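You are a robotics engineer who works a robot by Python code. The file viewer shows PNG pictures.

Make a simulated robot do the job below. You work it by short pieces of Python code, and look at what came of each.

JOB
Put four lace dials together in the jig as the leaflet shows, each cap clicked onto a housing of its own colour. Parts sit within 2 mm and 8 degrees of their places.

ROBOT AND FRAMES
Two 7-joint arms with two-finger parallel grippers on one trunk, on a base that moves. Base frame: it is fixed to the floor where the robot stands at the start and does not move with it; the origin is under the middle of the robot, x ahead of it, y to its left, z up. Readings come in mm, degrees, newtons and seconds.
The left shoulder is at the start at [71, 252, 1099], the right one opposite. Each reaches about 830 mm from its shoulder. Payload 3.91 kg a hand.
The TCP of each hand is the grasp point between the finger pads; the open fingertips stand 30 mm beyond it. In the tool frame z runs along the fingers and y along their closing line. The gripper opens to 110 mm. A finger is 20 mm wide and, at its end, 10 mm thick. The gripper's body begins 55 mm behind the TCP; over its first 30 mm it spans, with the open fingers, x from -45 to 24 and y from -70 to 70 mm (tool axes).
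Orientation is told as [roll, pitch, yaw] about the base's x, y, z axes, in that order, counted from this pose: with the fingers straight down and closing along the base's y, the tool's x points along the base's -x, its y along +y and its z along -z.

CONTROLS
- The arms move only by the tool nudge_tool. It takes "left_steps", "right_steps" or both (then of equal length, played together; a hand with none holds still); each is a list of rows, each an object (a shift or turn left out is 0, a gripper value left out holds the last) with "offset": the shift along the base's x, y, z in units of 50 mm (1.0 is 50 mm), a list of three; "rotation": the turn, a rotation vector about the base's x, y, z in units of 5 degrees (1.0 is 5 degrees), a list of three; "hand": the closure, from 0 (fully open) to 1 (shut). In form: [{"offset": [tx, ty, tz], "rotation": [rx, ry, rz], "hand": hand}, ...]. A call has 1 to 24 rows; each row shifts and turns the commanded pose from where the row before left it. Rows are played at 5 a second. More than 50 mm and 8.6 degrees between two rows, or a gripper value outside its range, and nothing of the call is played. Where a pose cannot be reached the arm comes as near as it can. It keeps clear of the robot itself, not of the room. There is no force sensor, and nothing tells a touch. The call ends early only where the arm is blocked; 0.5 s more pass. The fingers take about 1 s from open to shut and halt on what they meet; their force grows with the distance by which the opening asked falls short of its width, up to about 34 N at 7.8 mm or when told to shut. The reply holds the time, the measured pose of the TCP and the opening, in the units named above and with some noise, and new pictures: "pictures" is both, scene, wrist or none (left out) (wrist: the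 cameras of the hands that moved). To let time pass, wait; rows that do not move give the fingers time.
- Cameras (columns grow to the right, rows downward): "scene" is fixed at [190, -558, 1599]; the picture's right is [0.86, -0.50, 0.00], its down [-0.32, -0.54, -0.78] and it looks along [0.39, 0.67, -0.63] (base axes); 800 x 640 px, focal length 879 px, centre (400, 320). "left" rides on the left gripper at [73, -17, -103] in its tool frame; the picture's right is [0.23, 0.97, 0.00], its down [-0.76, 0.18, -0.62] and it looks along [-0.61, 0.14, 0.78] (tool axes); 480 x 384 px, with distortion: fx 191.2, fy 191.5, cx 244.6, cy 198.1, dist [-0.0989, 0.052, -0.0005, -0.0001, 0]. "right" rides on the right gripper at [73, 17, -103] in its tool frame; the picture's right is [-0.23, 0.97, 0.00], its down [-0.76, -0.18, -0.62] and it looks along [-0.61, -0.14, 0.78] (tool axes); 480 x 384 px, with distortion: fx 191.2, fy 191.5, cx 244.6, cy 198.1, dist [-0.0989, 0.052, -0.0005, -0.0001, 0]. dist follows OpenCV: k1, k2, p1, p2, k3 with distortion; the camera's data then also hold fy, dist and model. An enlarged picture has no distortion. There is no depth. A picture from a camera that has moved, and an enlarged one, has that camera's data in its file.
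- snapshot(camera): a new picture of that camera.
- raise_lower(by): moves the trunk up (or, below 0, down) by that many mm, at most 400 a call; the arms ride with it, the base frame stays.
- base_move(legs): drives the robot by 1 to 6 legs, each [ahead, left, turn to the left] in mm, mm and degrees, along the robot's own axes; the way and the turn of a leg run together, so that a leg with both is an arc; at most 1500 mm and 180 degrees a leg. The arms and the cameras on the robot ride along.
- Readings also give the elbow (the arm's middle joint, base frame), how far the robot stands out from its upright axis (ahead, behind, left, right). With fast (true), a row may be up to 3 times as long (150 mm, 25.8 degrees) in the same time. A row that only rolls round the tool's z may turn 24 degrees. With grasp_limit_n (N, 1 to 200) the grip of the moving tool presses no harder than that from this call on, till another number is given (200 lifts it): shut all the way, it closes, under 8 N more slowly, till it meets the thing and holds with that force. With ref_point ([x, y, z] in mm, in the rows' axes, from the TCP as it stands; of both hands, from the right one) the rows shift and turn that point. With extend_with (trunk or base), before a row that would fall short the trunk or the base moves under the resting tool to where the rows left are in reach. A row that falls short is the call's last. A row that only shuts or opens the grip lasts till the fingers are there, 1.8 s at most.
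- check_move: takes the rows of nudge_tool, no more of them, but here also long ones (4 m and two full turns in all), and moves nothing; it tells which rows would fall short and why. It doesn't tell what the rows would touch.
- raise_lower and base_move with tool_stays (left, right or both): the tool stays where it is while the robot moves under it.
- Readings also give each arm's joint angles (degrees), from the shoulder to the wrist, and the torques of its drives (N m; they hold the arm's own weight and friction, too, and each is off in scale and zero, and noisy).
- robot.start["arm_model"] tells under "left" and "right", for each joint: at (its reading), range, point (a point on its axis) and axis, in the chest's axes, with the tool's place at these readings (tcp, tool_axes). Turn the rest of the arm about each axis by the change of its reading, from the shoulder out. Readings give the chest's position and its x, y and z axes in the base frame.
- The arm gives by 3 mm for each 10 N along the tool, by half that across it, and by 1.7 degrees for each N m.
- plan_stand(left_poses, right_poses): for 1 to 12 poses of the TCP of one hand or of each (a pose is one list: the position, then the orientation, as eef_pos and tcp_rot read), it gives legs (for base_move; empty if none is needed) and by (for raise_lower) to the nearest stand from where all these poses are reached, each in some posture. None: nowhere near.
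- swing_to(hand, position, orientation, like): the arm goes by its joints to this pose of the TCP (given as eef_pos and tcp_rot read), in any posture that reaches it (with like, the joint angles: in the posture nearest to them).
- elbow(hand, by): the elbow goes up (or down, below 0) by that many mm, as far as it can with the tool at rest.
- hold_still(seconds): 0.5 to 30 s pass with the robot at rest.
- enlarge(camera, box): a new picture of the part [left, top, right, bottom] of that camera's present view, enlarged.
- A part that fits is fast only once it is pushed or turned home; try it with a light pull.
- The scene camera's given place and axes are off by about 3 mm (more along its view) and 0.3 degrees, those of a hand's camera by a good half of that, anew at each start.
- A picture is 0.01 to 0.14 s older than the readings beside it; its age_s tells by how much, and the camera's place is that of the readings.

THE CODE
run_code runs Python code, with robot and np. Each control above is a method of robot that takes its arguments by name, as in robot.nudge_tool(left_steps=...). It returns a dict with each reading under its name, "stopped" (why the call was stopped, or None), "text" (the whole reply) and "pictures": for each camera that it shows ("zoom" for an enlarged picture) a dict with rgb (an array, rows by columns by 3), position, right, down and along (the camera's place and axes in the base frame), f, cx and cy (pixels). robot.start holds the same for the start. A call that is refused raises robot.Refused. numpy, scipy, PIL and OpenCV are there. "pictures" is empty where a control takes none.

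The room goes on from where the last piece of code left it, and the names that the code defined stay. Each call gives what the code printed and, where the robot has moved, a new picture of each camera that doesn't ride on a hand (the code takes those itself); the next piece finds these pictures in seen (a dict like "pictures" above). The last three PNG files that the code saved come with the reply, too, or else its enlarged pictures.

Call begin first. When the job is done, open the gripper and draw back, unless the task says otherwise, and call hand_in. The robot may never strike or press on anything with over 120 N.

Request:
begin()

```text
The code runs in /workdir/runs/start0.
clock: 0.0
left_eef_pos: [310.7, 410.8, 1059.9]
left_tcp_rot: [0.0, 0.1, 0.0]
left_gripper_width: 110.0
left_joint angles: [57.0, 110.8, -6.6, 130.4, 118.3, -93.9, 35.1]
left_joint torques: [4.65, 12.35, 6.9, -4.03, -0.09, 0.04, -0.14]
left_elbow: [43.7, 562.1, 1216.0]
right_eef_pos: [433.9, -344.9, 1089.0]
right_tcp_rot: [0.0, 0.0, 0.0]
right_gripper_width: 110.1
right_joint angles: [7.4, 125.9, 36.1, 110.3, -56.3, 86.4, -142.7]
right_joint torques: [11.3, 5.59, 8.45, -3.03, 0.07, 0.01, 0.04]
right_elbow: [172.4, -510.8, 1282.0]
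trunk travel left (down, up): [-363.0, 151.0]
robot x, y, heading: [-2.5, -1.8, -0.3]
stands out: [485.0, 303.0, 643.0, 592.0]
chest position: [54.0, 0.2, 1109.3]
chest axes: [[0.8672, 0.0, -0.498], [0.0, 1.0, 0.0], [0.498, 0.0, 0.8672]]
at 0 s; pictures: scene
```

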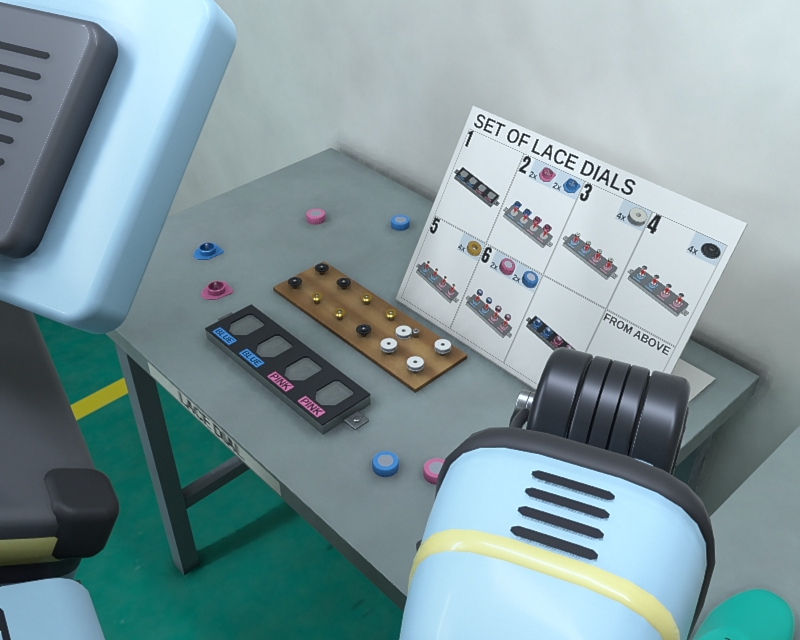

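```python
print(robot.start.keys())
print(robot.start['arm_model'])
from PIL import Image
def sv(p,name):
    Image.fromarray(p['rgb']).save(name)
r=robot.enlarge(camera='scene',box=[440,100,640,260]); sv(r['pictures']['zoom'],'a.png')
print({k:v for k,v in r['pictures']['zoom'].items() if k!='rgb'}, r['pictures']['zoom']['rgb'].shape)
r=robot.enlarge(camera='scene',box=[560,170,760,330]); sv(r['pictures']['zoom'],'b.png')
r=robot.enlarge(camera='scene',box=[390,210,590,370]); sv(r['pictures']['zoom'],'c.png')
```

```text
dict_keys(['stopped', 'text', 'clock', 'left_eef_pos', 'left_tcp_rot', 'left_gripper_width', 'left_joint angles', 'left_joint torques', 'left_elbow', 'right_eef_pos', 'right_tcp_rot', 'right_gripper_width', 'right_joint angles', 'right_joint torques', 'right_elbow', 'trunk travel left (down, up)', 'robot x, y, heading', 'stands out', 'chest position', 'chest axes', 'pictures', 'arm_model'])
{'left': {'at': [57.05, 110.83, -6.62, 130.35, 118.28, -93.89, 35.13], 'range': [[-66.0, 170.0], [-23.0, 147.0], [-147.0, 147.0], [2.0, 144.0], [-164.0, 164.0], [-115.0, 115.0], [-172.0, 172.0]], 'point': [[20.0, 182.0, 0.0], [20.0, 252.0, 0.0], [-9.8, 345.3, 19.3], [-60.4, 564.3, 87.6], [11.3, 530.0, 152.8], [152.1, 410.1, 250.0], [179.5, 410.1, 202.3]], 'axis': [[0.0, -1.0, 0.0], [0.544, 0.0, 0.8391], [0.2984, -0.9347, -0.1934], [0.7163, 0.3532, -0.6018], [-0.6739, 0.5739, -0.4653], [-0.4989, -0.818, -0.2865], [-0.498, 0.0, 0.8672]], 'slides': [False, False, False, False, False, False, False], 'tcp': [246.7, 410.1, 85.3], 'tool_axes': [[-0.8672, -0.0001, -0.498], [-0.0001, 1.0, -0.0001], [0.498, 0.0, -0.8672]]}, 'right': {'at': [7.38, 125.86, 36.13, 110.3, -56.31, 86.35, -142.66], 'range': [[-66.0, 170.0], [-23.0, 147.0], [-147.0, 147.0], [2.0, 144.0], [-164.0, 164.0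], [-115.0, 115.0], [-172.0, 172.0]], 'point': [[20.0, -182.0, 0.0], [20.0, -252.0, 0.0], [12.5, -332.9, 58.0], [17.1, -511.4, 210.7], [93.5, -471.1, 266.5], [243.8, -344.7, 337.5], [271.2, -344.7, 289.9]], 'axis': [[0.0, -1.0, 0.0], [-0.9917, 0.0, -0.1285], [-0.0753, -0.8104, 0.581], [-0.6688, 0.4732, 0.5734], [0.7198, 0.6051, 0.3402], [-0.5257, 0.7952, -0.3021], [0.4982, 0.0, -0.8671]], 'slides': [False, False, False, False, False, False, False], 'tcp': [338.5, -344.7, 172.8], 'tool_axes': [[-0.8671, 0.0002, -0.4982], [0.0002, 1.0, 0.0001], [0.4982, 0.0, -0.8671]]}}
{'position': array([ 190., -558., 1599.]), 'right': array([ 0.865 , -0.5018,  0.    ]), 'down': array([-0.315 , -0.543 , -0.7784]), 'along': array([ 0.3906,  0.6733, -0.6278]), 'f': 3516.8, 'cx': -160.0, 'cy': 880.0, 'age_s': 0.039} (640, 800, 3)
at 0 s; pictures: a.png, b.png, c.png
```

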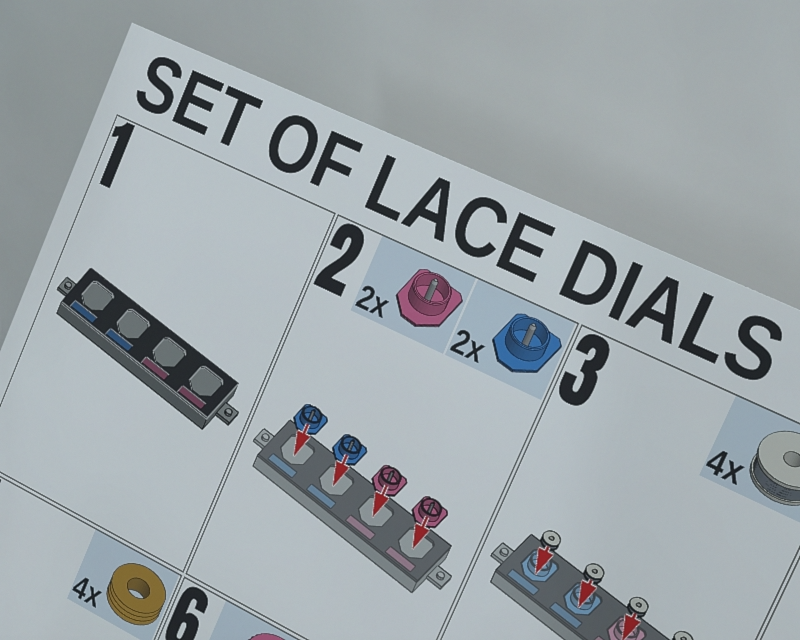

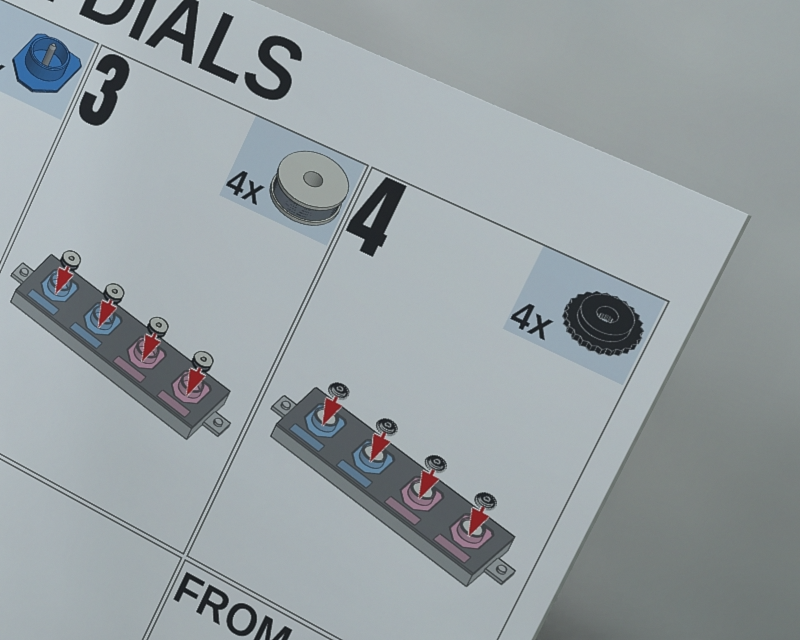

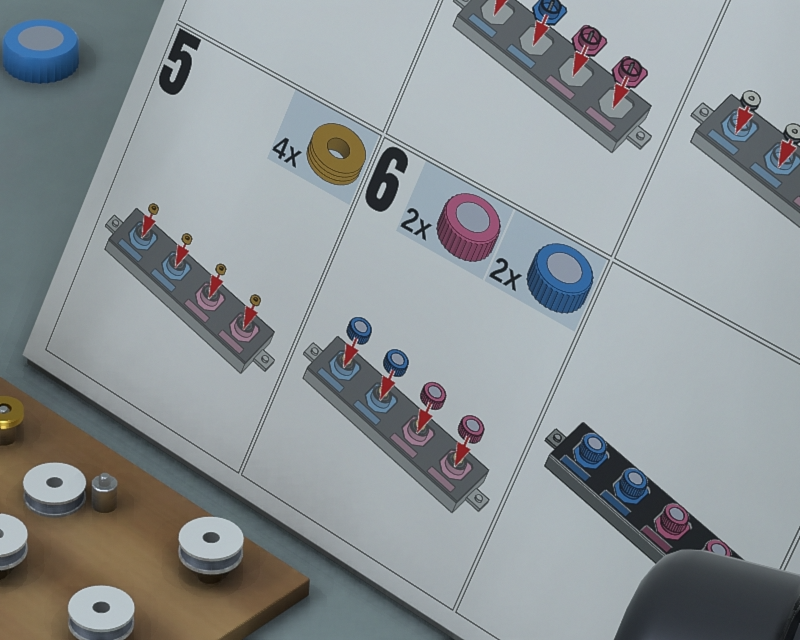

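```python
r=robot.enlarge(camera='scene',box=[190,290,390,450]); sv(r['pictures']['zoom'],'a.png')
r=robot.enlarge(camera='scene',box=[270,245,470,405]); sv(r['pictures']['zoom'],'b.png')
r=robot.enlarge(camera='scene',box=[160,215,285,315]); sv(r['pictures']['zoom'],'c.png')
```

```text
at 0 s; pictures: a.png, b.png, c.png
```

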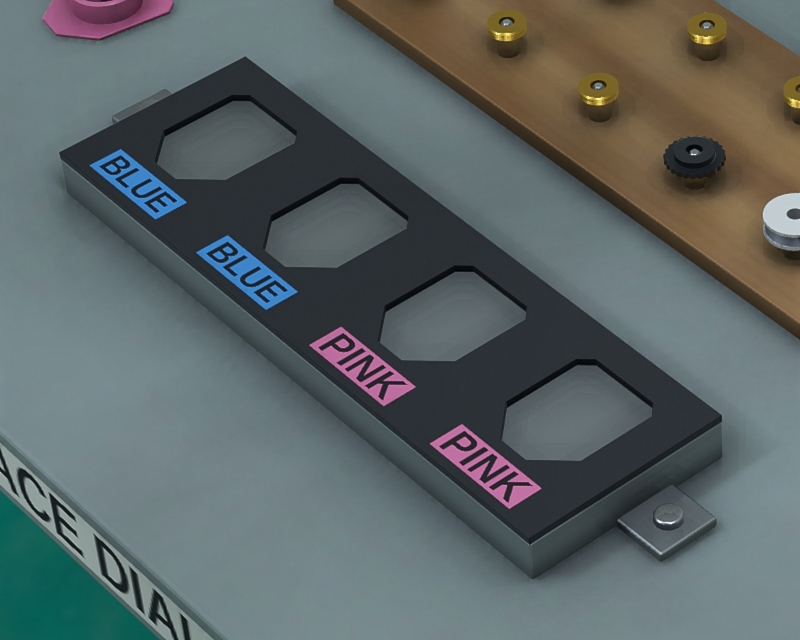

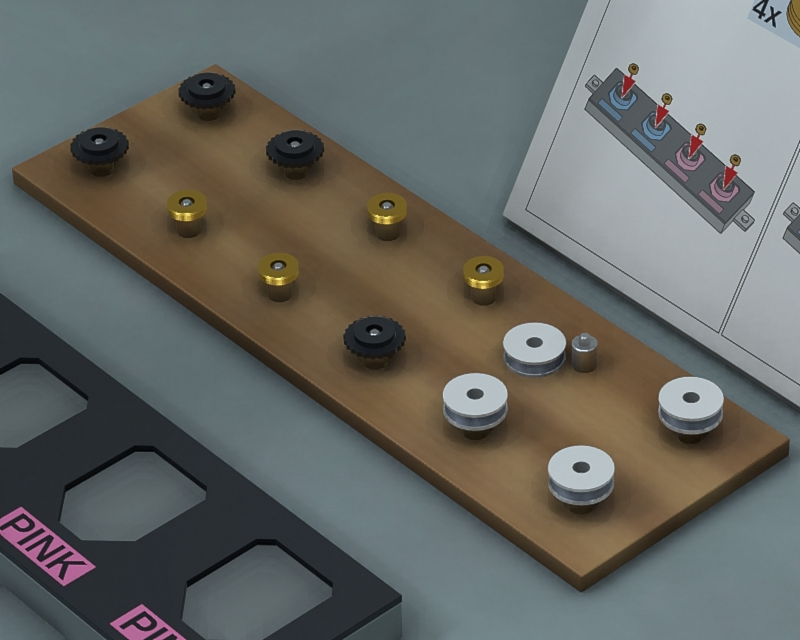

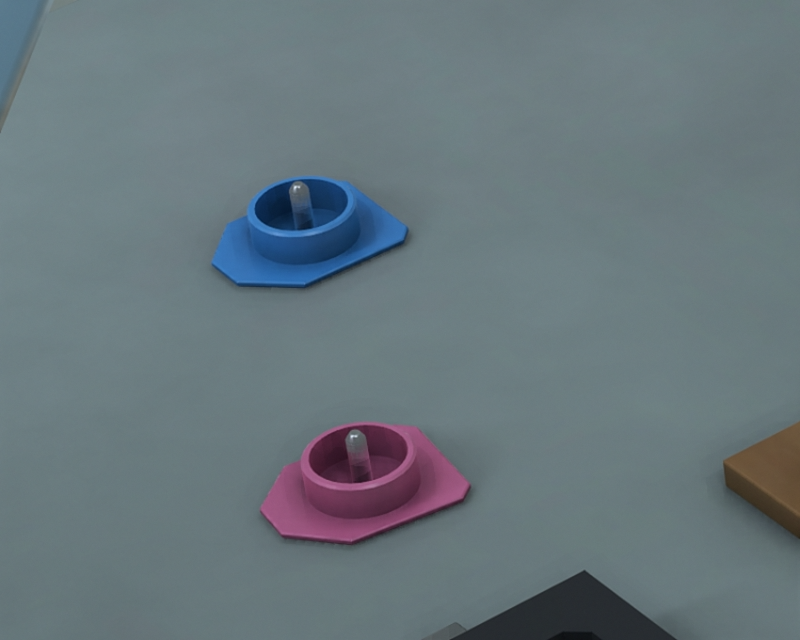

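```python
r=robot.snapshot(camera='left'); sv(r['pictures']['left'],'a.png'); print({k:v for k,v in r['pictures']['left'].items() if k!='rgb'})
r=robot.snapshot(camera='right'); sv(r['pictures']['right'],'b.png'); print({k:v for k,v in r['pictures']['right'].items() if k!='rgb'})
print(r['text'])
```

```text
{'position': array([ 238.1,  392.9, 1162.3]), 'right': array([-0.2273,  0.9738,  0.    ]), 'down': array([0.7619, 0.1778, 0.6228]), 'along': array([ 0.6065,  0.1416, -0.7823]), 'f': 191.2, 'cx': 244.6, 'cy': 198.1, 'fy': 191.5, 'dist': array([-0.0989,  0.052 , -0.0005, -0.0001,  0.    ]), 'model': 'radial', 'age_s': 0.051}
{'position': array([ 362.1, -325.5, 1193.7]), 'right': array([ 2.283e-01,  9.736e-01, -6.000e-04]), 'down': array([ 0.7612, -0.1781,  0.6236]), 'along': array([ 0.6071, -0.1429, -0.7817]), 'f': 191.2, 'cx': 244.6, 'cy': 198.1, 'fy': 191.5, 'dist': array([-0.0989,  0.052 , -0.0005, -0.0001,  0.    ]), 'model': 'radial', 'age_s': 0.044}
taken
at 0 s; pictures: a.png, b.png
```

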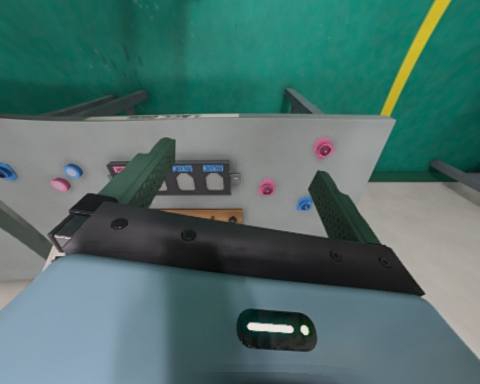

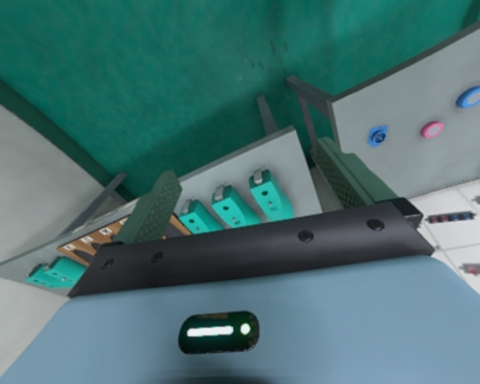

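```python
import cv2, json
def ray(p,u,v):
    fx=p['f']; fy=p.get('fy',fx)
    if p.get('dist') is not None:
        K=np.array([[fx,0,p['cx']],[0,fy,p['cy']],[0,0,1.]])
        x,y=cv2.undistortPointsIter(np.array([[[u,v]]],float),K,np.array(p['dist'],float),None,None,(3,100,1e-9))[0,0]
    else:
        x=(u-p['cx'])/fx; y=(v-p['cy'])/fy
    d=np.array(p['along'])+x*np.array(p['right'])+y*np.array(p['down'])
    return np.array(p['position'],float), d/np.linalg.norm(d)
def onz(p,u,v,z):
    o,d=ray(p,u,v); return o+d*(z-o[2])/d[2]
def tri(obs):
    A=np.zeros((3,3));b=np.zeros(3);rs=[]
    for p,u,v in obs:
        o,d=ray(p,u,v);M=np.eye(3)-np.outer(d,d);A+=M;b+=M@o;rs.append((o,M))
    X=np.linalg.solve(A,b)
    return X,[round(float(np.linalg.norm(M@(X-o))),2) for o,M in rs]
def proj(p,X):
    X=np.atleast_2d(np.array(X,float))-np.array(p['position'])
    z=X@np.array(p['along']);x=X@np.array(p['right'])/z;y=X@np.array(p['down'])/z
    if p.get('dist') is not None:
        k1,k2,p1,p2,k3=p['dist'];r2=x*x+y*y;c=1+k1*r2+k2*r2**2+k3*r2**3
        x,y=x*c+2*p1*x*y+p2*(r2+2*x*x),y*c+p1*(r2+2*y*y)+2*p2*x*y
    return np.c_[p['f']*x+p['cx'],p.get('fy',p['f'])*y+p['cy']]
np.set_printoptions(precision=2,suppress=True,linewidth=150)
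S=robot.start['pictures']['scene']
L=robot.snapshot(camera='left')['pictures']['left']
R=robot.snapshot(camera='right')['pictures']['right']
print(tri([(S,208,251),(L,305,204)]))
print(tri([(S,217,290),(L,267,188)]))
print(tri([(S,385,462),(L,73,170),(R,471,96)]))
print(tri([(S,435,469),(L,61,184),(R,432,129)]))
print(tri([(L,5,172),(R,378,136)]))
for z in [830,850,870]:
    print(z,onz(L,324,149,z),onz(S,316,215,z),onz(S,400,221,z))
r=robot.enlarge(camera='left',box=[100,100,400,340]); sv(r['pictures']['zoom'],'a.png');print({k:v for k,v in r['pictures']['zoom'].items() if k!='rgb'},r['pictures']['zoom']['rgb'].shape)
```

```text
(array([511.19, 616.58, 791.3 ]), [1.58, 1.58])
(array([483.85, 504.87, 794.84]), [2.16, 2.16])
(array([527.57,  65.7 , 805.03]), [4.52, 2.52, 2.01])
(array([574.44,  26.24, 806.08]), [3.14, 2.2, 0.97])
(array([567.16, -77.11, 800.49]), [0.67, 0.67])
830 [347.27 571.54 830.  ] [686.88 572.26 830.  ] [796.59 487.61 830.  ]
850 [340.7  560.79 850.  ] [673.95 542.86 850.  ] [780.81 460.42 850.  ]
870 [334.13 550.04 870.  ] [661.03 513.47 870.  ] [765.03 433.22 870.  ]
{'position': array([ 238.1,  392.9, 1162.3]), 'right': array([-0.23,  0.97,  0.  ]), 'down': array([0.76, 0.18, 0.62]), 'along': array([ 0.61,  0.14, -0.78]), 'f': 291.8, 'cx': 231.3, 'cy': 157.0, 'age_s': 0.051} (384, 480, 3)
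at 0 s; pictures: a.png
```

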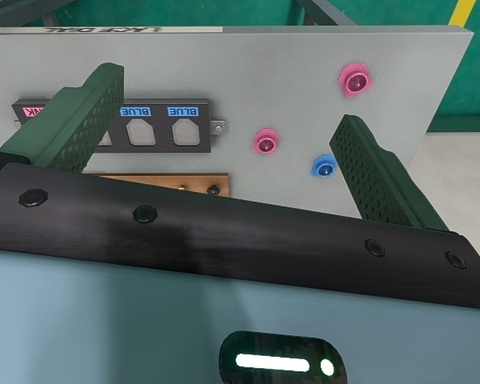

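```python
import time
z=790
print('table corners',onz(S,331,148,z),onz(S,108,332,z),onz(S,760,374,z),onz(L,395,119,z),onz(R,333,96,z), onz(S,405,595,z))
print('table2',onz(R,293,127,z),onz(R,165,185,z))
print('jig',[onz(S,u,v,805) for u,v in [(251,304),(205,329),(323,425),(370,395)]])
print('board',[onz(S,u,v,798) for u,v in [(324,261),(273,288),(415,389),(467,355)]])
print('leaflet',onz(S,398,300,z),onz(S,530,387,z))
print('caps',onz(S,316,213,803),onz(S,400,220,803),onz(L,324,149,800))
r=robot.check_move(right_steps=[{'offset':[-3.5,-1.5,-2.5]}]);print(r['text'])
```

```text
table corners [843.87 835.21 790.  ] [315.47 496.99 790.  ] [1058.67  -37.74  790.  ] [269.71 700.16 790.  ] [ 467.84 -173.83  790.  ] [465.77 -93.17 790.  ]
table2 [ 512.15 -255.9   790.  ] [ 586.1  -591.07  790.  ]
jig [array([513.14, 436.03, 805.  ]), array([434.19, 414.93, 805.  ]), array([495.39, 160.69, 805.  ]), array([572.26, 178.7 , 805.  ])]
board [array([658.95, 490.09, 798.  ]), array([560.28, 464.91, 798.  ]), array([632.58, 165.37, 798.  ]), array([729.82, 187.87, 798.  ])]
leaflet [714.84 352.71 790.  ] [772.21  98.65 790.  ]
caps [707.1  617.67 803.  ] [819.44 527.01 803.  ] [357.13 587.67 800.  ]
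every row is in reach
at 0 s; pictures: scene
```

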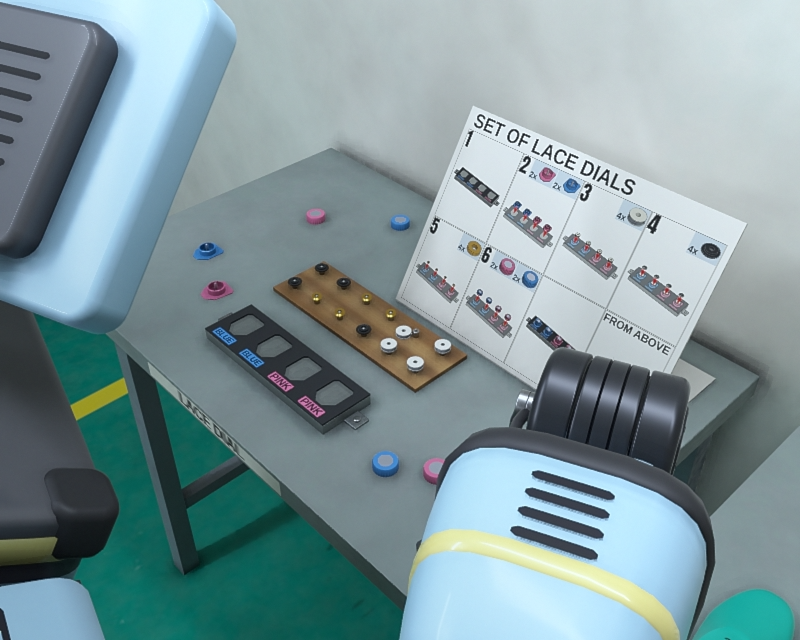

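```python
from scipy.spatial.transform import Rotation as Rot
R0=np.diag([-1.,1,-1])
def rmat(rpy): return Rot.from_euler('xyz',rpy,degrees=True).as_matrix()@R0
def torpy(M): return Rot.from_matrix(M@R0.T).as_euler('xyz',degrees=True)
st={}
def upd(r):
    for k,v in r.items():
        if k not in('pictures',): st[k]=v
    return r
upd(robot.start)
def pos(h): return np.array(st[h+'_eef_pos'],float)
def rot(h): return np.array(st[h+'_tcp_rot'],float)
def rows_for(d,rv,step=25,astep=6,hand=None):
    d=np.array(d,float);rv=np.array(rv,float)
    n=max(1,int(np.ceil(np.linalg.norm(d)/step-1e-9)),int(np.ceil(np.linalg.norm(rv)/astep-1e-9)))
    rows=[{'offset':list(d/n/50),'rotation':list(rv/n/5)} for i in range(n)]
    if hand is not None: rows[0]['hand']=hand
    return rows
def play(h,rows,**kw):
    for i in range(0,len(rows),24):
        r=upd(robot.nudge_tool(**{h+'_steps':rows[i:i+24]},**kw))
        if r['stopped']: print('STOPPED',r['stopped']); break
    return r
def rel(h,d=(0,0,0),rv=(0,0,0),step=25,astep=6,hand=None,**kw):
    return play(h,rows_for(d,rv,step,astep,hand),**kw)
def show(h): print(h,pos(h),rot(h),st[h+'_gripper_width'],'t',st['clock'])
r=rel('right',(-175,-75,-125));print(r['text'])
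```

```text
clock: 2.6
left_eef_pos: [310.5, 410.8, 1059.8]
left_tcp_rot: [0.0, 0.1, 0.0]
left_gripper_width: 110.0
left_joint angles: [56.9, 110.6, -7.1, 130.6, 117.8, -93.6, 35.2]
left_joint torques: [4.47, 12.01, 7.1, -3.91, -0.02, 0.0, -0.15]
left_elbow: [45.9, 567.5, 1215.6]
right_eef_pos: [259.2, -419.3, 965.1]
right_tcp_rot: [0.0, -0.1, 0.0]
right_gripper_width: 110.1
right_joint angles: [-7.4, 69.5, 60.0, 143.7, -82.8, 115.4, -140.4]
right_joint torques: [3.46, 6.86, 6.81, -0.96, 0.21, 0.06, 0.04]
right_elbow: [26.5, -574.5, 1019.5]
right joints allow a turn about the tool's z of: [310.0, -30.0]
trunk travel left (down, up): [-363.0, 151.0]
robot x, y, heading: [-2.5, -1.8, -0.3]
stands out: [399.0, 302.0, 644.0, 647.0]
chest position: [53.2, -1.1, 1110.6]
chest axes: [[0.869, 0.0001, -0.4948], [0.0, 1.0, 0.0001], [0.4948, 0.0, 0.869]]
at 3 s; pictures: scene
```

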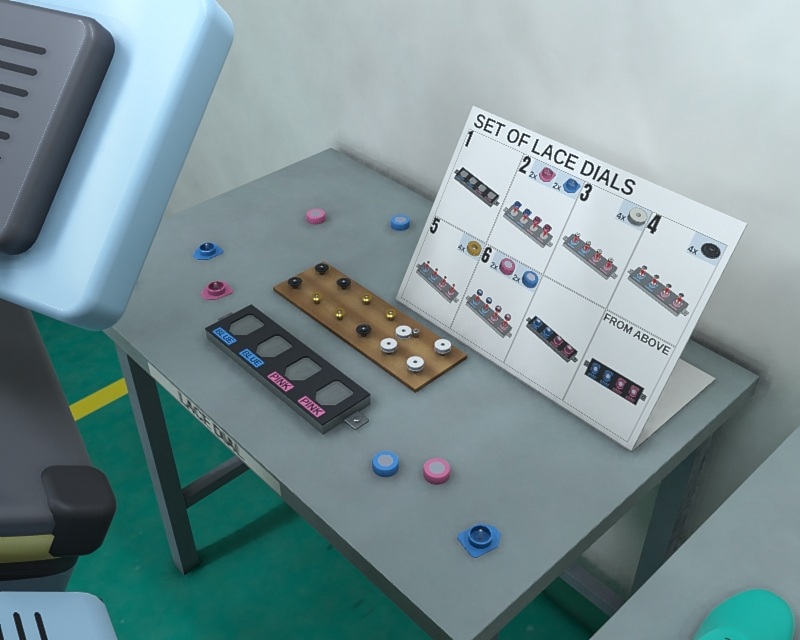

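```python
def zoom(cam,box,name=None):
    p=robot.enlarge(camera=cam,box=[float(b) for b in box])['pictures']['zoom']
    if name: sv(p,name)
    return p
def snap(cam,name=None):
    p=robot.snapshot(camera=cam)['pictures'][cam]
    if name: sv(p,name)
    return p
zoom('scene',[520,305,660,417],'a.png')
zoom('scene',[360,440,510,560],'b.png')
zoom('scene',[490,150,615,250],'c.png')
```

```text
at 3 s; pictures: a.png, b.png, c.png
```

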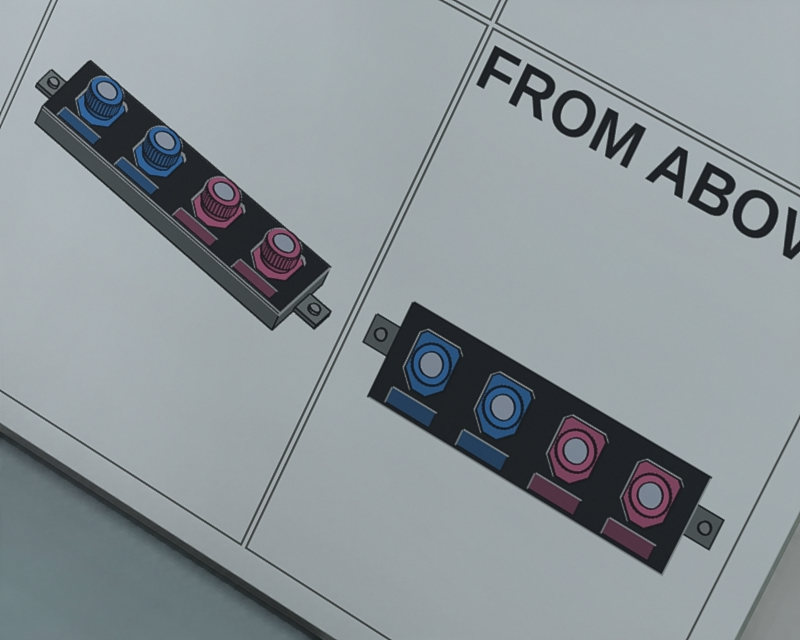

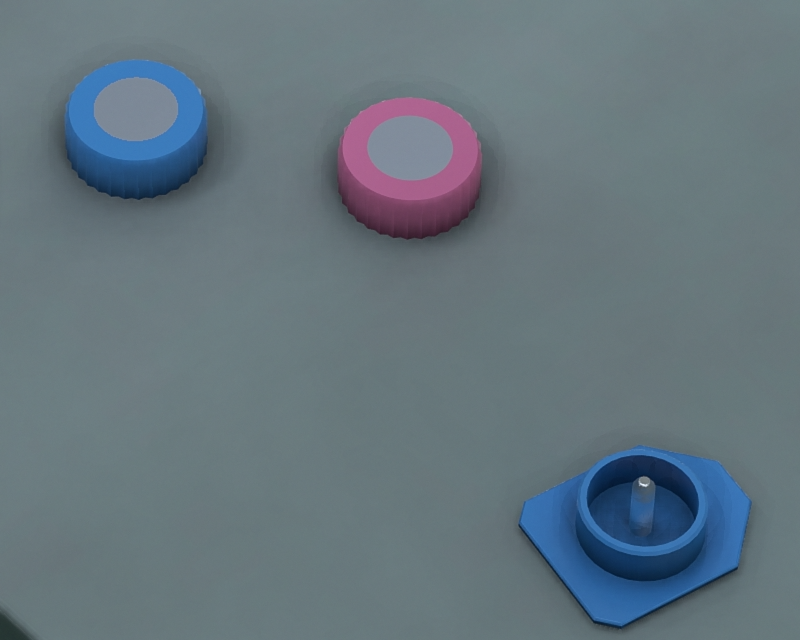

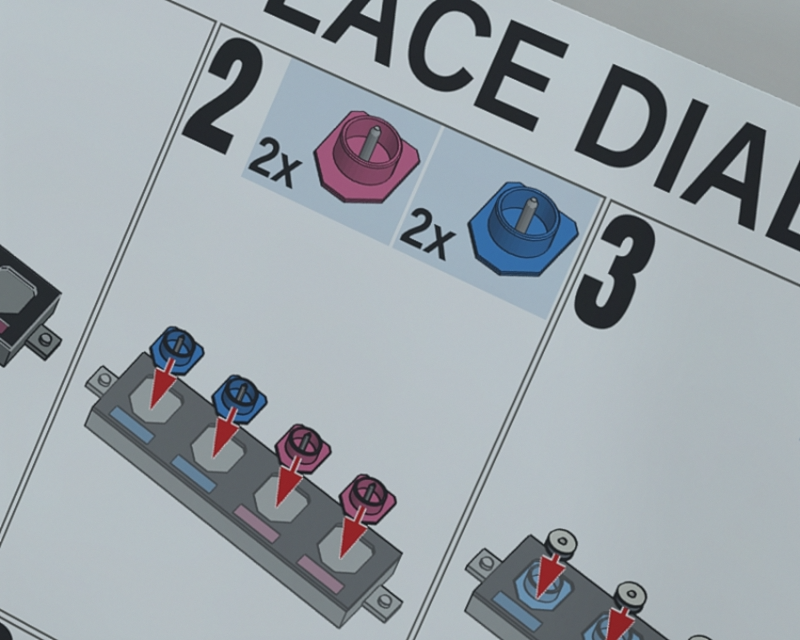

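```python
def goto(h,p=None,rpy=None,step=25,astep=6,hand=None,**kw):
    d=np.zeros(3) if p is None else np.array(p,float)-pos(h)
    rv=np.zeros(3) if rpy is None else Rot.from_matrix(rmat(rpy)@rmat(rot(h)).T).as_rotvec(degrees=True)
    return rel(h,d,rv,step,astep,hand,**kw)
r=goto('left',(500,330,930),(0,0,13.5));print(r['text'])
P1=snap('left','a.png')
zoom('left',[100,40,400,280],'b.png')
```

```text
clock: 5.1
left_eef_pos: [497.2, 328.3, 929.7]
left_tcp_rot: [0.0, 0.0, 13.4]
left_gripper_width: 110.0
left_joint angles: [-15.3, 135.3, 30.3, 105.7, 116.0, -61.3, 51.1]
left_joint torques: [14.88, 6.34, 6.78, -3.74, -0.16, 0.13, -0.12]
left_elbow: [264.3, 476.7, 1255.2]
right_eef_pos: [258.6, -420.0, 965.4]
right_tcp_rot: [0.0, 0.0, 0.0]
right_gripper_width: 110.1
right_joint angles: [-7.0, 69.8, 60.2, 143.7, -82.3, 115.6, -140.1]
right_joint torques: [2.82, 6.58, 6.93, -0.95, 0.05, -0.03, -0.02]
right_elbow: [27.7, -572.9, 1020.2]
left joints allow a turn about the tool's z of: [230.0, -130.0]
trunk travel left (down, up): [-363.0, 151.0]
robot x, y, heading: [-2.5, -1.8, -0.3]
stands out: [552.0, 303.0, 556.0, 647.0]
chest position: [53.9, 0.7, 1110.6]
chest axes: [[0.868, 0.0001, -0.4966], [-0.0001, 1.0, 0.0001], [0.4966, 0.0, 0.868]]
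at 5 s; pictures: scene, a.png, b.png
```

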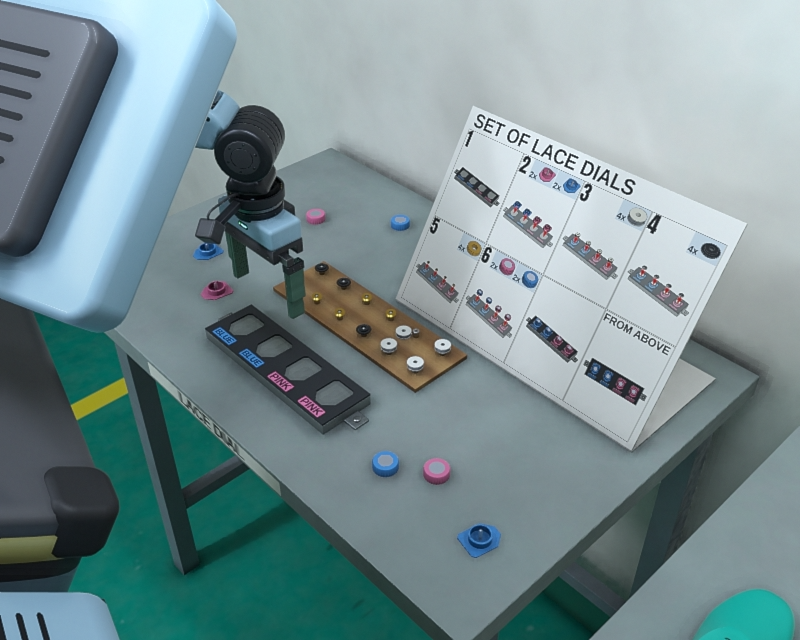

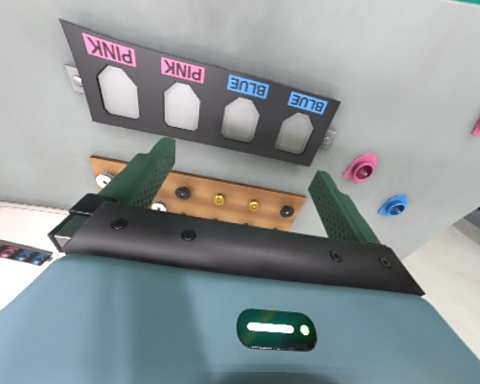

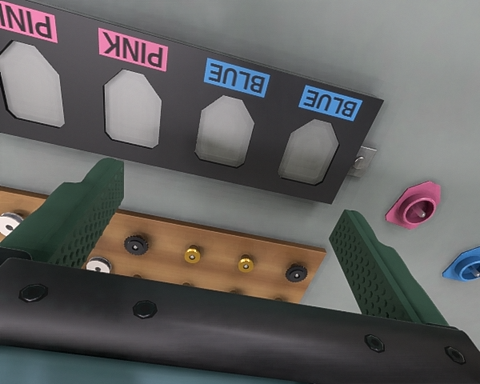

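```python
for i in range(3):
    upd(robot.hold_still(seconds=0.5)); show('left')
zoom('scene',[200,200,350,320],'a.png')
r=play('left',[{'hand':1.0}]); show('left')
zoom('scene',[200,200,350,320],'b.png')
zoom('left',[170,90,320,210],'c.png')
```

```text
left [497.6 328.1 929.4] [ 0.  -0.1 13.4] 110.0 t 5.6
left [497.6 328.2 929.5] [ 0.  -0.1 13.4] 110.0 t 6.1
left [497.6 328.2 929.5] [ 0.  -0.1 13.4] 110.0 t 6.6
left [497.6 328.2 929.5] [ 0.  -0.1 13.4] 0.0 t 7.7
at 8 s; pictures: scene, a.png, b.png, c.png
```

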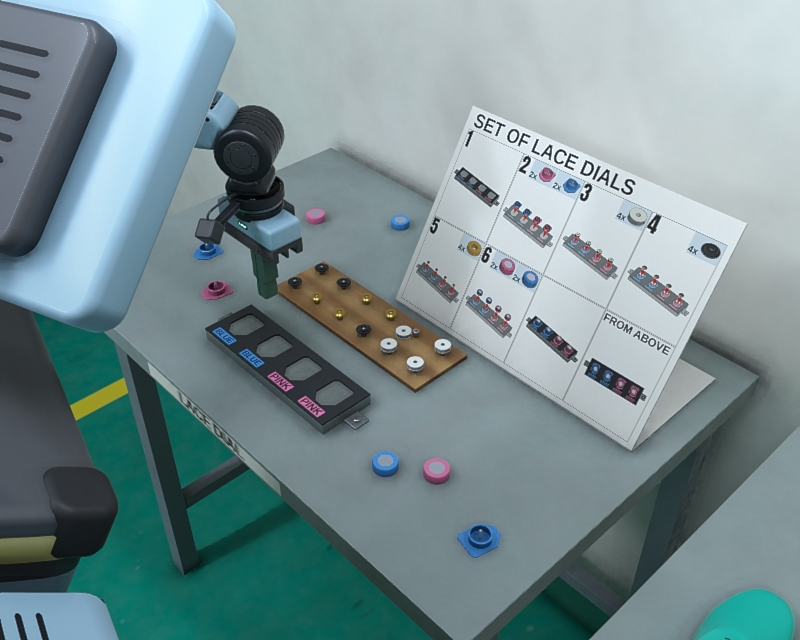

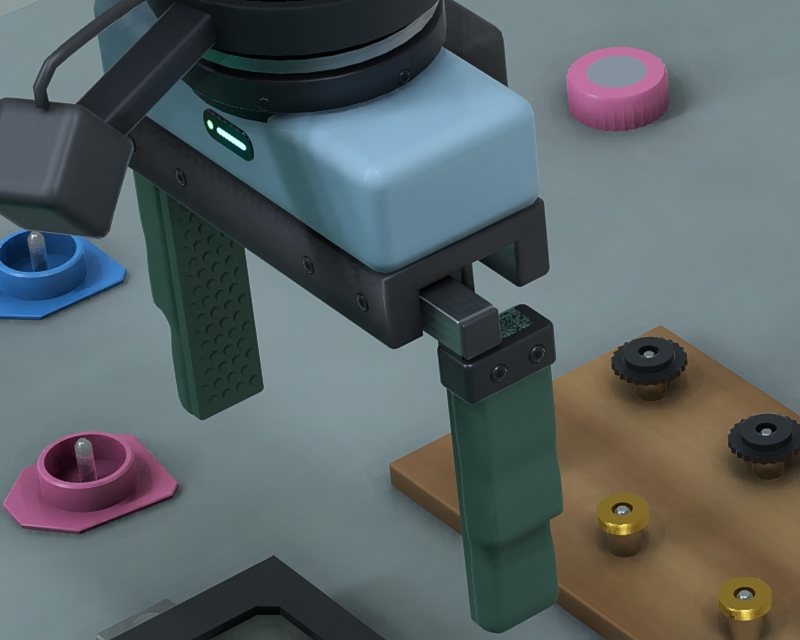

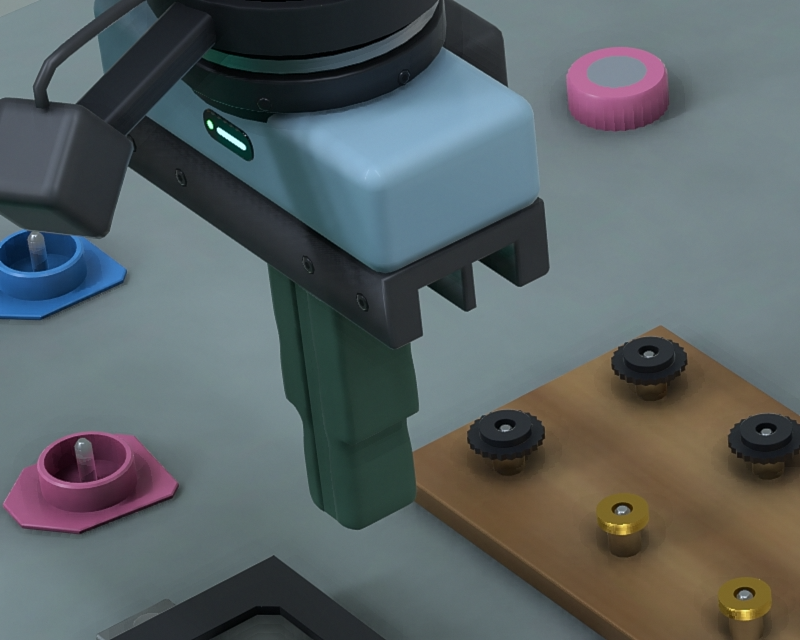

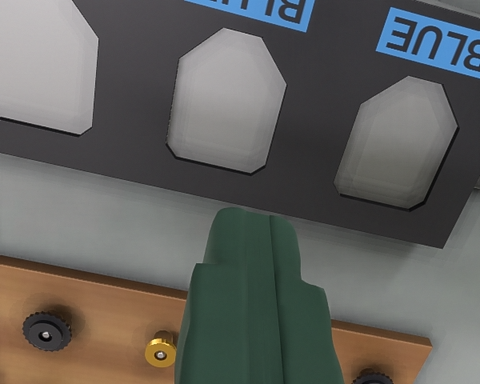

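```python
r=play('left',[{'hand':0.0}])
TH=13.5
def ortho(p,c,z,size=(80,80),res=0.125,yaw=TH):
    # picture: up = table's x (ahead), left = +y
    w=int(size[0]/res);h=int(size[1]/res)
    a=np.radians(yaw);ex=np.array([np.cos(a),np.sin(a),0]);ey=np.array([-np.sin(a),np.cos(a),0])
    jj,ii=np.meshgrid(np.arange(w),np.arange(h))
    X=np.array([c[0],c[1],z])+((h/2-ii)*res)[...,None]*ex+((w/2-jj)*res)[...,None]*ey
    uv=proj(p,X.reshape(-1,3)).reshape(h,w,2).astype(np.float32)
    return cv2.remap(p['rgb'],uv[...,0]-PXO,uv[...,1]-PXO,cv2.INTER_CUBIC)
PXO=0.5
def o2w(j,i,c,z,size=(80,80),res=0.125,yaw=TH):
    w=int(size[0]/res);h=int(size[1]/res)
    a=np.radians(yaw);ex=np.array([np.cos(a),np.sin(a),0]);ey=np.array([-np.sin(a),np.cos(a),0])
    return np.array([c[0],c[1],z])+(h/2-i)*res*ex+(w/2-j)*res*ey
for i in range(4):
    p=snap('left');print(p['position'],np.round(p['along']*1000,1),np.round(p['right']*1000,1))
pl=zoom('left',[50,10,350,250]); ps=zoom('scene',[190,290,390,450])
a=ortho(pl,(503,298),805,(300,110),0.3);b=ortho(ps,(503,298),805,(300,110),0.3)
Image.fromarray(np.vstack([a,b])).save('a.png')
```

```text
[ 433.   294.9 1031.7] [ 559.6  280.5 -779.9] [-446.7  894.7    1.2]
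[ 433.   294.9 1031.7] [ 559.6  280.5 -779.9] [-446.7  894.7    1.2]
[ 433.   294.9 1031.7] [ 559.6  280.5 -779.9] [-446.7  894.7    1.2]
[ 433.   294.9 1031.7] [ 559.6  280.5 -779.9] [-446.7  894.7    1.2]
at 9 s; pictures: scene, a.png
```

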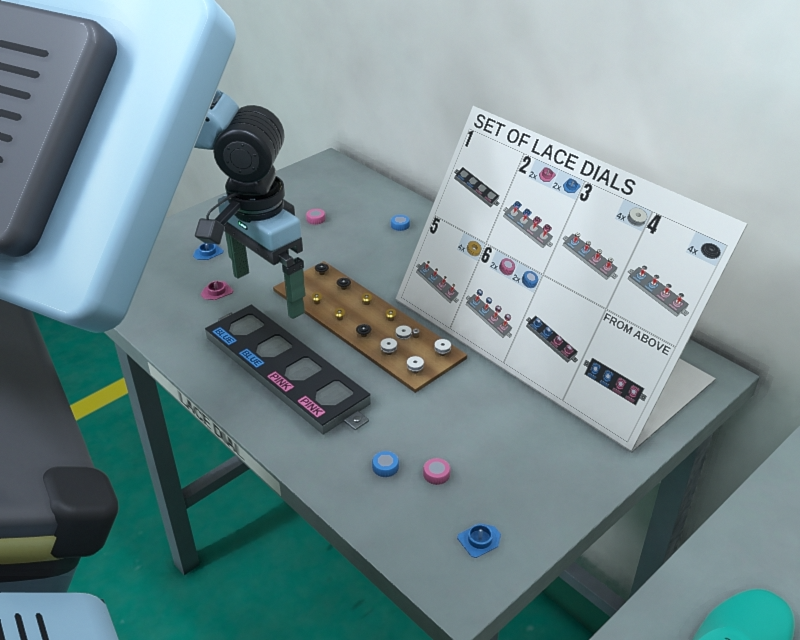

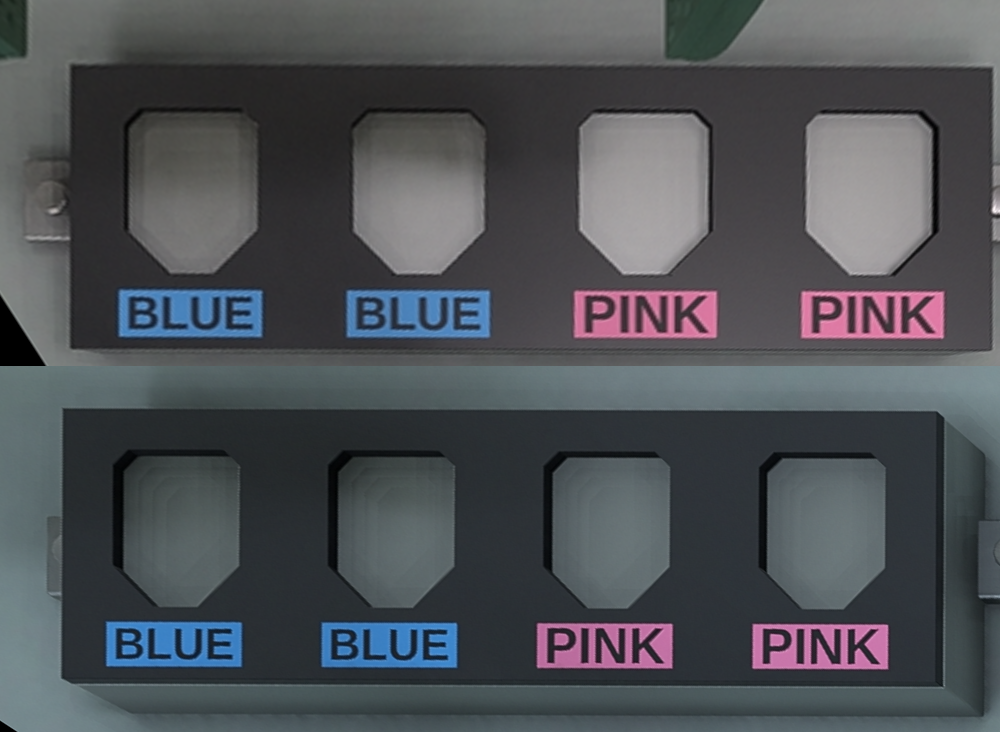

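```python
def zat(cam,X,half,name=None,base=None):
    # enlarge around world point X, half = half width in mm
    p=base if base is not None else snap(cam)
    uv=proj(p,X)[0]; dist=np.dot(np.array(X)-p['position'],p['along'])
    hw=half*p['f']/dist
    H,W=p['rgb'].shape[:2]
    hw=max(hw,W/12.); hh=hw*0.8
    if not(0<uv[0]<W and 0<uv[1]<H): return None
    cx=min(max(uv[0],hw),W-hw); cy=min(max(uv[1],hh),H-hh)
    z=zoom(cam,[cx-hw,cy-hh,cx+hw,cy+hh],name)
    z['cam']=cam
    if cam!='scene': z['tcp']=pos(cam).copy(); z['rpy']=rot(cam).copy()
    return z
ZJ=821.
lab=[onz(pl,*proj(pl,o2w(j,313,(503,298),805,(300,110),0.3))[0],ZJ) for j in (190,418,645,872)]
print(np.array(lab))
def settle(h=None,s=0.5): return upd(robot.hold_still(seconds=s))
views=[]
def cal_view():
    settle(); b=snap('left')
    views.append([zat('left',l,28,base=b) for l in lab]); show('left')
cal_view()
for p,o in [((470,290,890),(0,0,13.5)),((460,340,890),(0,0,-25)),((490,240,890),(0,0,-25)),((480,300,940),(0,0,-50)),((480,300,890),(0,0,50)),((465,340,890),(0,0,90)),((480,260,930),(0,0,90))]:
    goto('left',p,o,step=40,astep=8); cal_view()
print(st['left_joint angles'])
ims=[]
for v in views:
    ims.append(np.hstack([ortho(z,l,ZJ,(56,30),0.25) if z is not None else np.zeros((120,224,3),np.uint8) for z,l in zip(v,lab)]))
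Image.fromarray(np.vstack(ims)).save('a.png')
```

```text
[[442.64 373.38 821.  ]
 [457.48 311.57 821.  ]
 [472.26 250.02 821.  ]
 [487.03 188.47 821.  ]]
left [497.6 328.2 929.5] [ 0.  -0.1 13.4] 109.9 t 9.7
left [470.6 290.8 889.6] [ 0.  -0.1 13.4] 109.9 t 11.1
left [461.6 340.7 889.8] [ -0.1   0.1 -24.5] 109.9 t 13.0
left [489.4 239.5 890.5] [  0.   -0.1 -25.5] 109.9 t 14.6
left [481.7 299.8 941.6] [  0.4   0.3 -49.7] 109.9 t 16.3
left [480.2 299.7 888.5] [-0.2 -0.4 50. ] 109.9 t 19.7
left [463.9 339.4 889.7] [-0.2  0.2 89.9] 109.9 t 21.7
left [480.2 260.9 929.5] [ 0.   0.  89.9] 109.9 t 23.3
[-20.4, 137.6, 40.9, 111.7, 111.6, -63.2, 141.5]
at 23 s; pictures: scene, a.png
```

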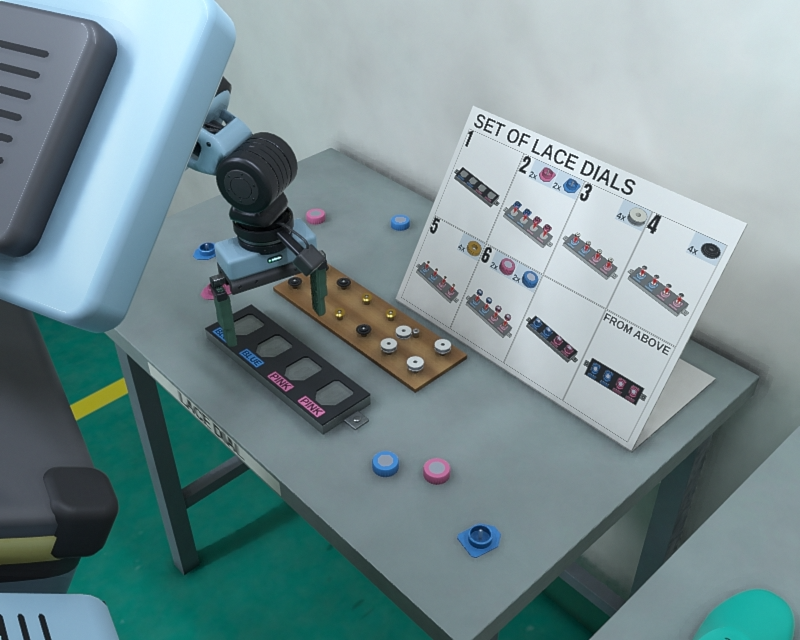

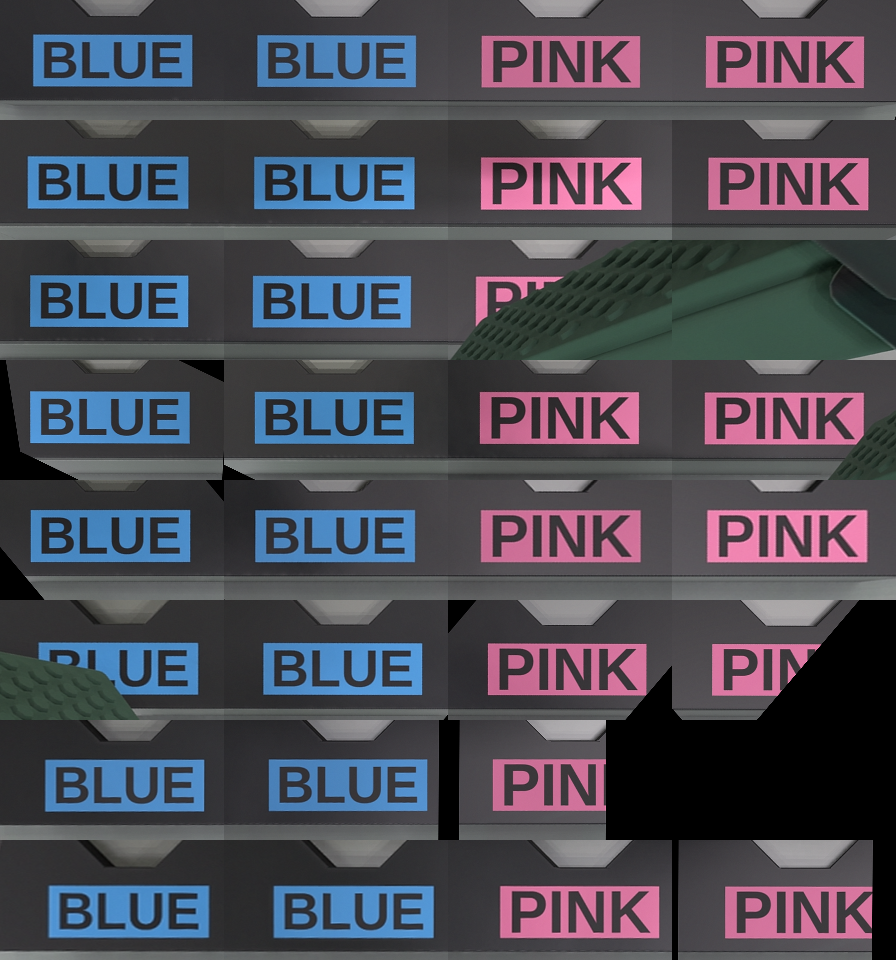

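```python
from scipy.optimize import least_squares
from scipy import ndimage as ndi
def label_corners(z,l,zz=ZJ):
    size=(60,32);res=0.1
    im=ortho(z,l,zz,size,res).astype(float)
    ch=im.max(2)-im.min(2); g=im.max(2)
    m=(ch>55)&(g>110)&(im[...,1]<np.maximum(im[...,0],im[...,2]))
    m=ndi.binary_fill_holes(m); lb,n=ndi.label(m)
    if n==0: return None
    m=lb==(1+np.argmax(ndi.sum(m,lb,range(1,n+1))))
    (cx,cy),(w,h),a=cv2.minAreaRect(np.argwhere(m)[:,::-1].astype(np.float32))
    if w<h: w,h=h,w
    if abs(w*res-39.7)>1.2 or abs(h*res-13)>0.8 or m.sum()<0.96*w*h: return None
    g=ndi.gaussian_filter(g,1)
    def side(horiz,sgn):
        P=[]
        for t in np.linspace(-0.42,0.42,30):
            s=np.arange(-9,9.01,0.25)
            if horiz: xs=np.full_like(s,cx+t*w); ys=cy+sgn*(h/2+s)
            else: ys=np.full_like(s,cy+t*h); xs=cx+sgn*(w/2+s)
            v=ndi.map_coordinates(g,[ys,xs],order=1); d=np.maximum(-np.gradient(v),0)**2
            P.append([(xs*d).sum()/d.sum(),(ys*d).sum()/d.sum()])
        vx,vy,x0,y0=cv2.fitLine(np.array(P,np.float32),cv2.DIST_HUBER,0,0.01,0.01).ravel()
        return np.array([vy,-vx,vx*y0-vy*x0],float)
    T,B,Lf,Rt=side(1,-1),side(1,1),side(0,-1),side(0,1)
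    out=[]
    for a,b in((T,Lf),(T,Rt),(B,Rt),(B,Lf)):
        q=np.cross(a,b);q=q[:2]/q[2]
        out.append(proj(z,o2w(q[0],q[1],l,zz,size,res))[0])
    return np.array(out)
obs=[]
for vi,v in enumerate(views):
    for li,z in enumerate(v):
        if z is None: continue
        c=label_corners(z,lab[li])
        if c is not None: obs.append((vi,li,z,c))
print([(o[0],o[1]) for o in obs])
def corr(p,d):
    M=np.c_[p['right'],p['down'],p['along']]
    U,_,Vt=np.linalg.svd(M);M=U@Vt
    q=dict(p);q['position']=np.array(p['position'])+M@d[:3]
    M2=M@Rot.from_rotvec(np.radians(d[3:6])).as_matrix()
    q['right'],q['down'],q['along']=M2.T
    return q
def labpts(g,li):
    x,y,z,th,pitch,w,h=g
    a=np.radians(th);ex=np.array([np.cos(a),np.sin(a),0]);ey=np.array([-np.sin(a),np.cos(a),0])
    c=np.array([x,y,z])+(1.5-li)*pitch*ey
    return np.array([c+sx*h/2*ex+sy*w/2*ey for sx,sy in((1,1),(1,-1),(-1,-1),(-1,1))])
def resid(x):
    r=[]
    for vi,li,z,c in obs:
        q=corr(z,x[:6]);X=labpts(x[6:],li)
        dist=(X-q['position'])@q['along']
        r.append(((proj(q,X)-c)*dist[:,None]/q['f']).ravel())
    return np.concatenate(r)
x0=np.r_[np.zeros(6),465,281,821,13.5,63.3,39.7,13]
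s=least_squares(resid,x0);print(s.x, np.std(s.fun))
rr=s.fun.reshape(-1,4,2)
for o,r in zip(obs,rr): print(o[0],o[1],r.mean(0))
```

```text
[(0, 0), (0, 1), (0, 2), (0, 3), (1, 0), (1, 1), (1, 2), (1, 3), (2, 0), (2, 1), (3, 0), (3, 1), (3, 2), (3, 3), (4, 0), (4, 1), (4, 2), (4, 3), (5, 1), (5, 2), (6, 0), (6, 1), (7, 0), (7, 1), (7, 2)]
[ -1.66  13.   -16.76  -0.22  -0.31   0.22 465.64 278.6  840.76  13.16  64.18  40.17  13.07] 0.5215471859310263
0 0 [ 0.66 -0.71]
0 1 [ 0.32 -0.61]
0 2 [-0.17 -0.54]
0 3 [-0.61 -0.52]
1 0 [-0.63 -0.85]
1 1 [-0.34 -0.64]
1 2 [-0.04 -0.42]
1 3 [ 0.49 -0.21]
2 0 [0.43 0.7 ]
2 1 [0.37 0.84]
3 0 [-0.42 -0.32]
3 1 [-0.61 -0.15]
3 2 [-0.69 -0.09]
3 3 [-0.61 -0.03]
4 0 [0.56 0.37]
4 1 [0.63 0.34]
4 2 [0.74 0.23]
4 3 [ 0.99 -0.1 ]
5 1 [-0.05  0.28]
5 2 [-0.24  0.34]
6 0 [0.42 0.11]
6 1 [0.51 0.1 ]
7 0 [-0.48  0.25]
7 1 [-0.58  0.63]
7 2 [-0.65  1.01]
at 23 s; pictures: none, as the robot has not moved
```

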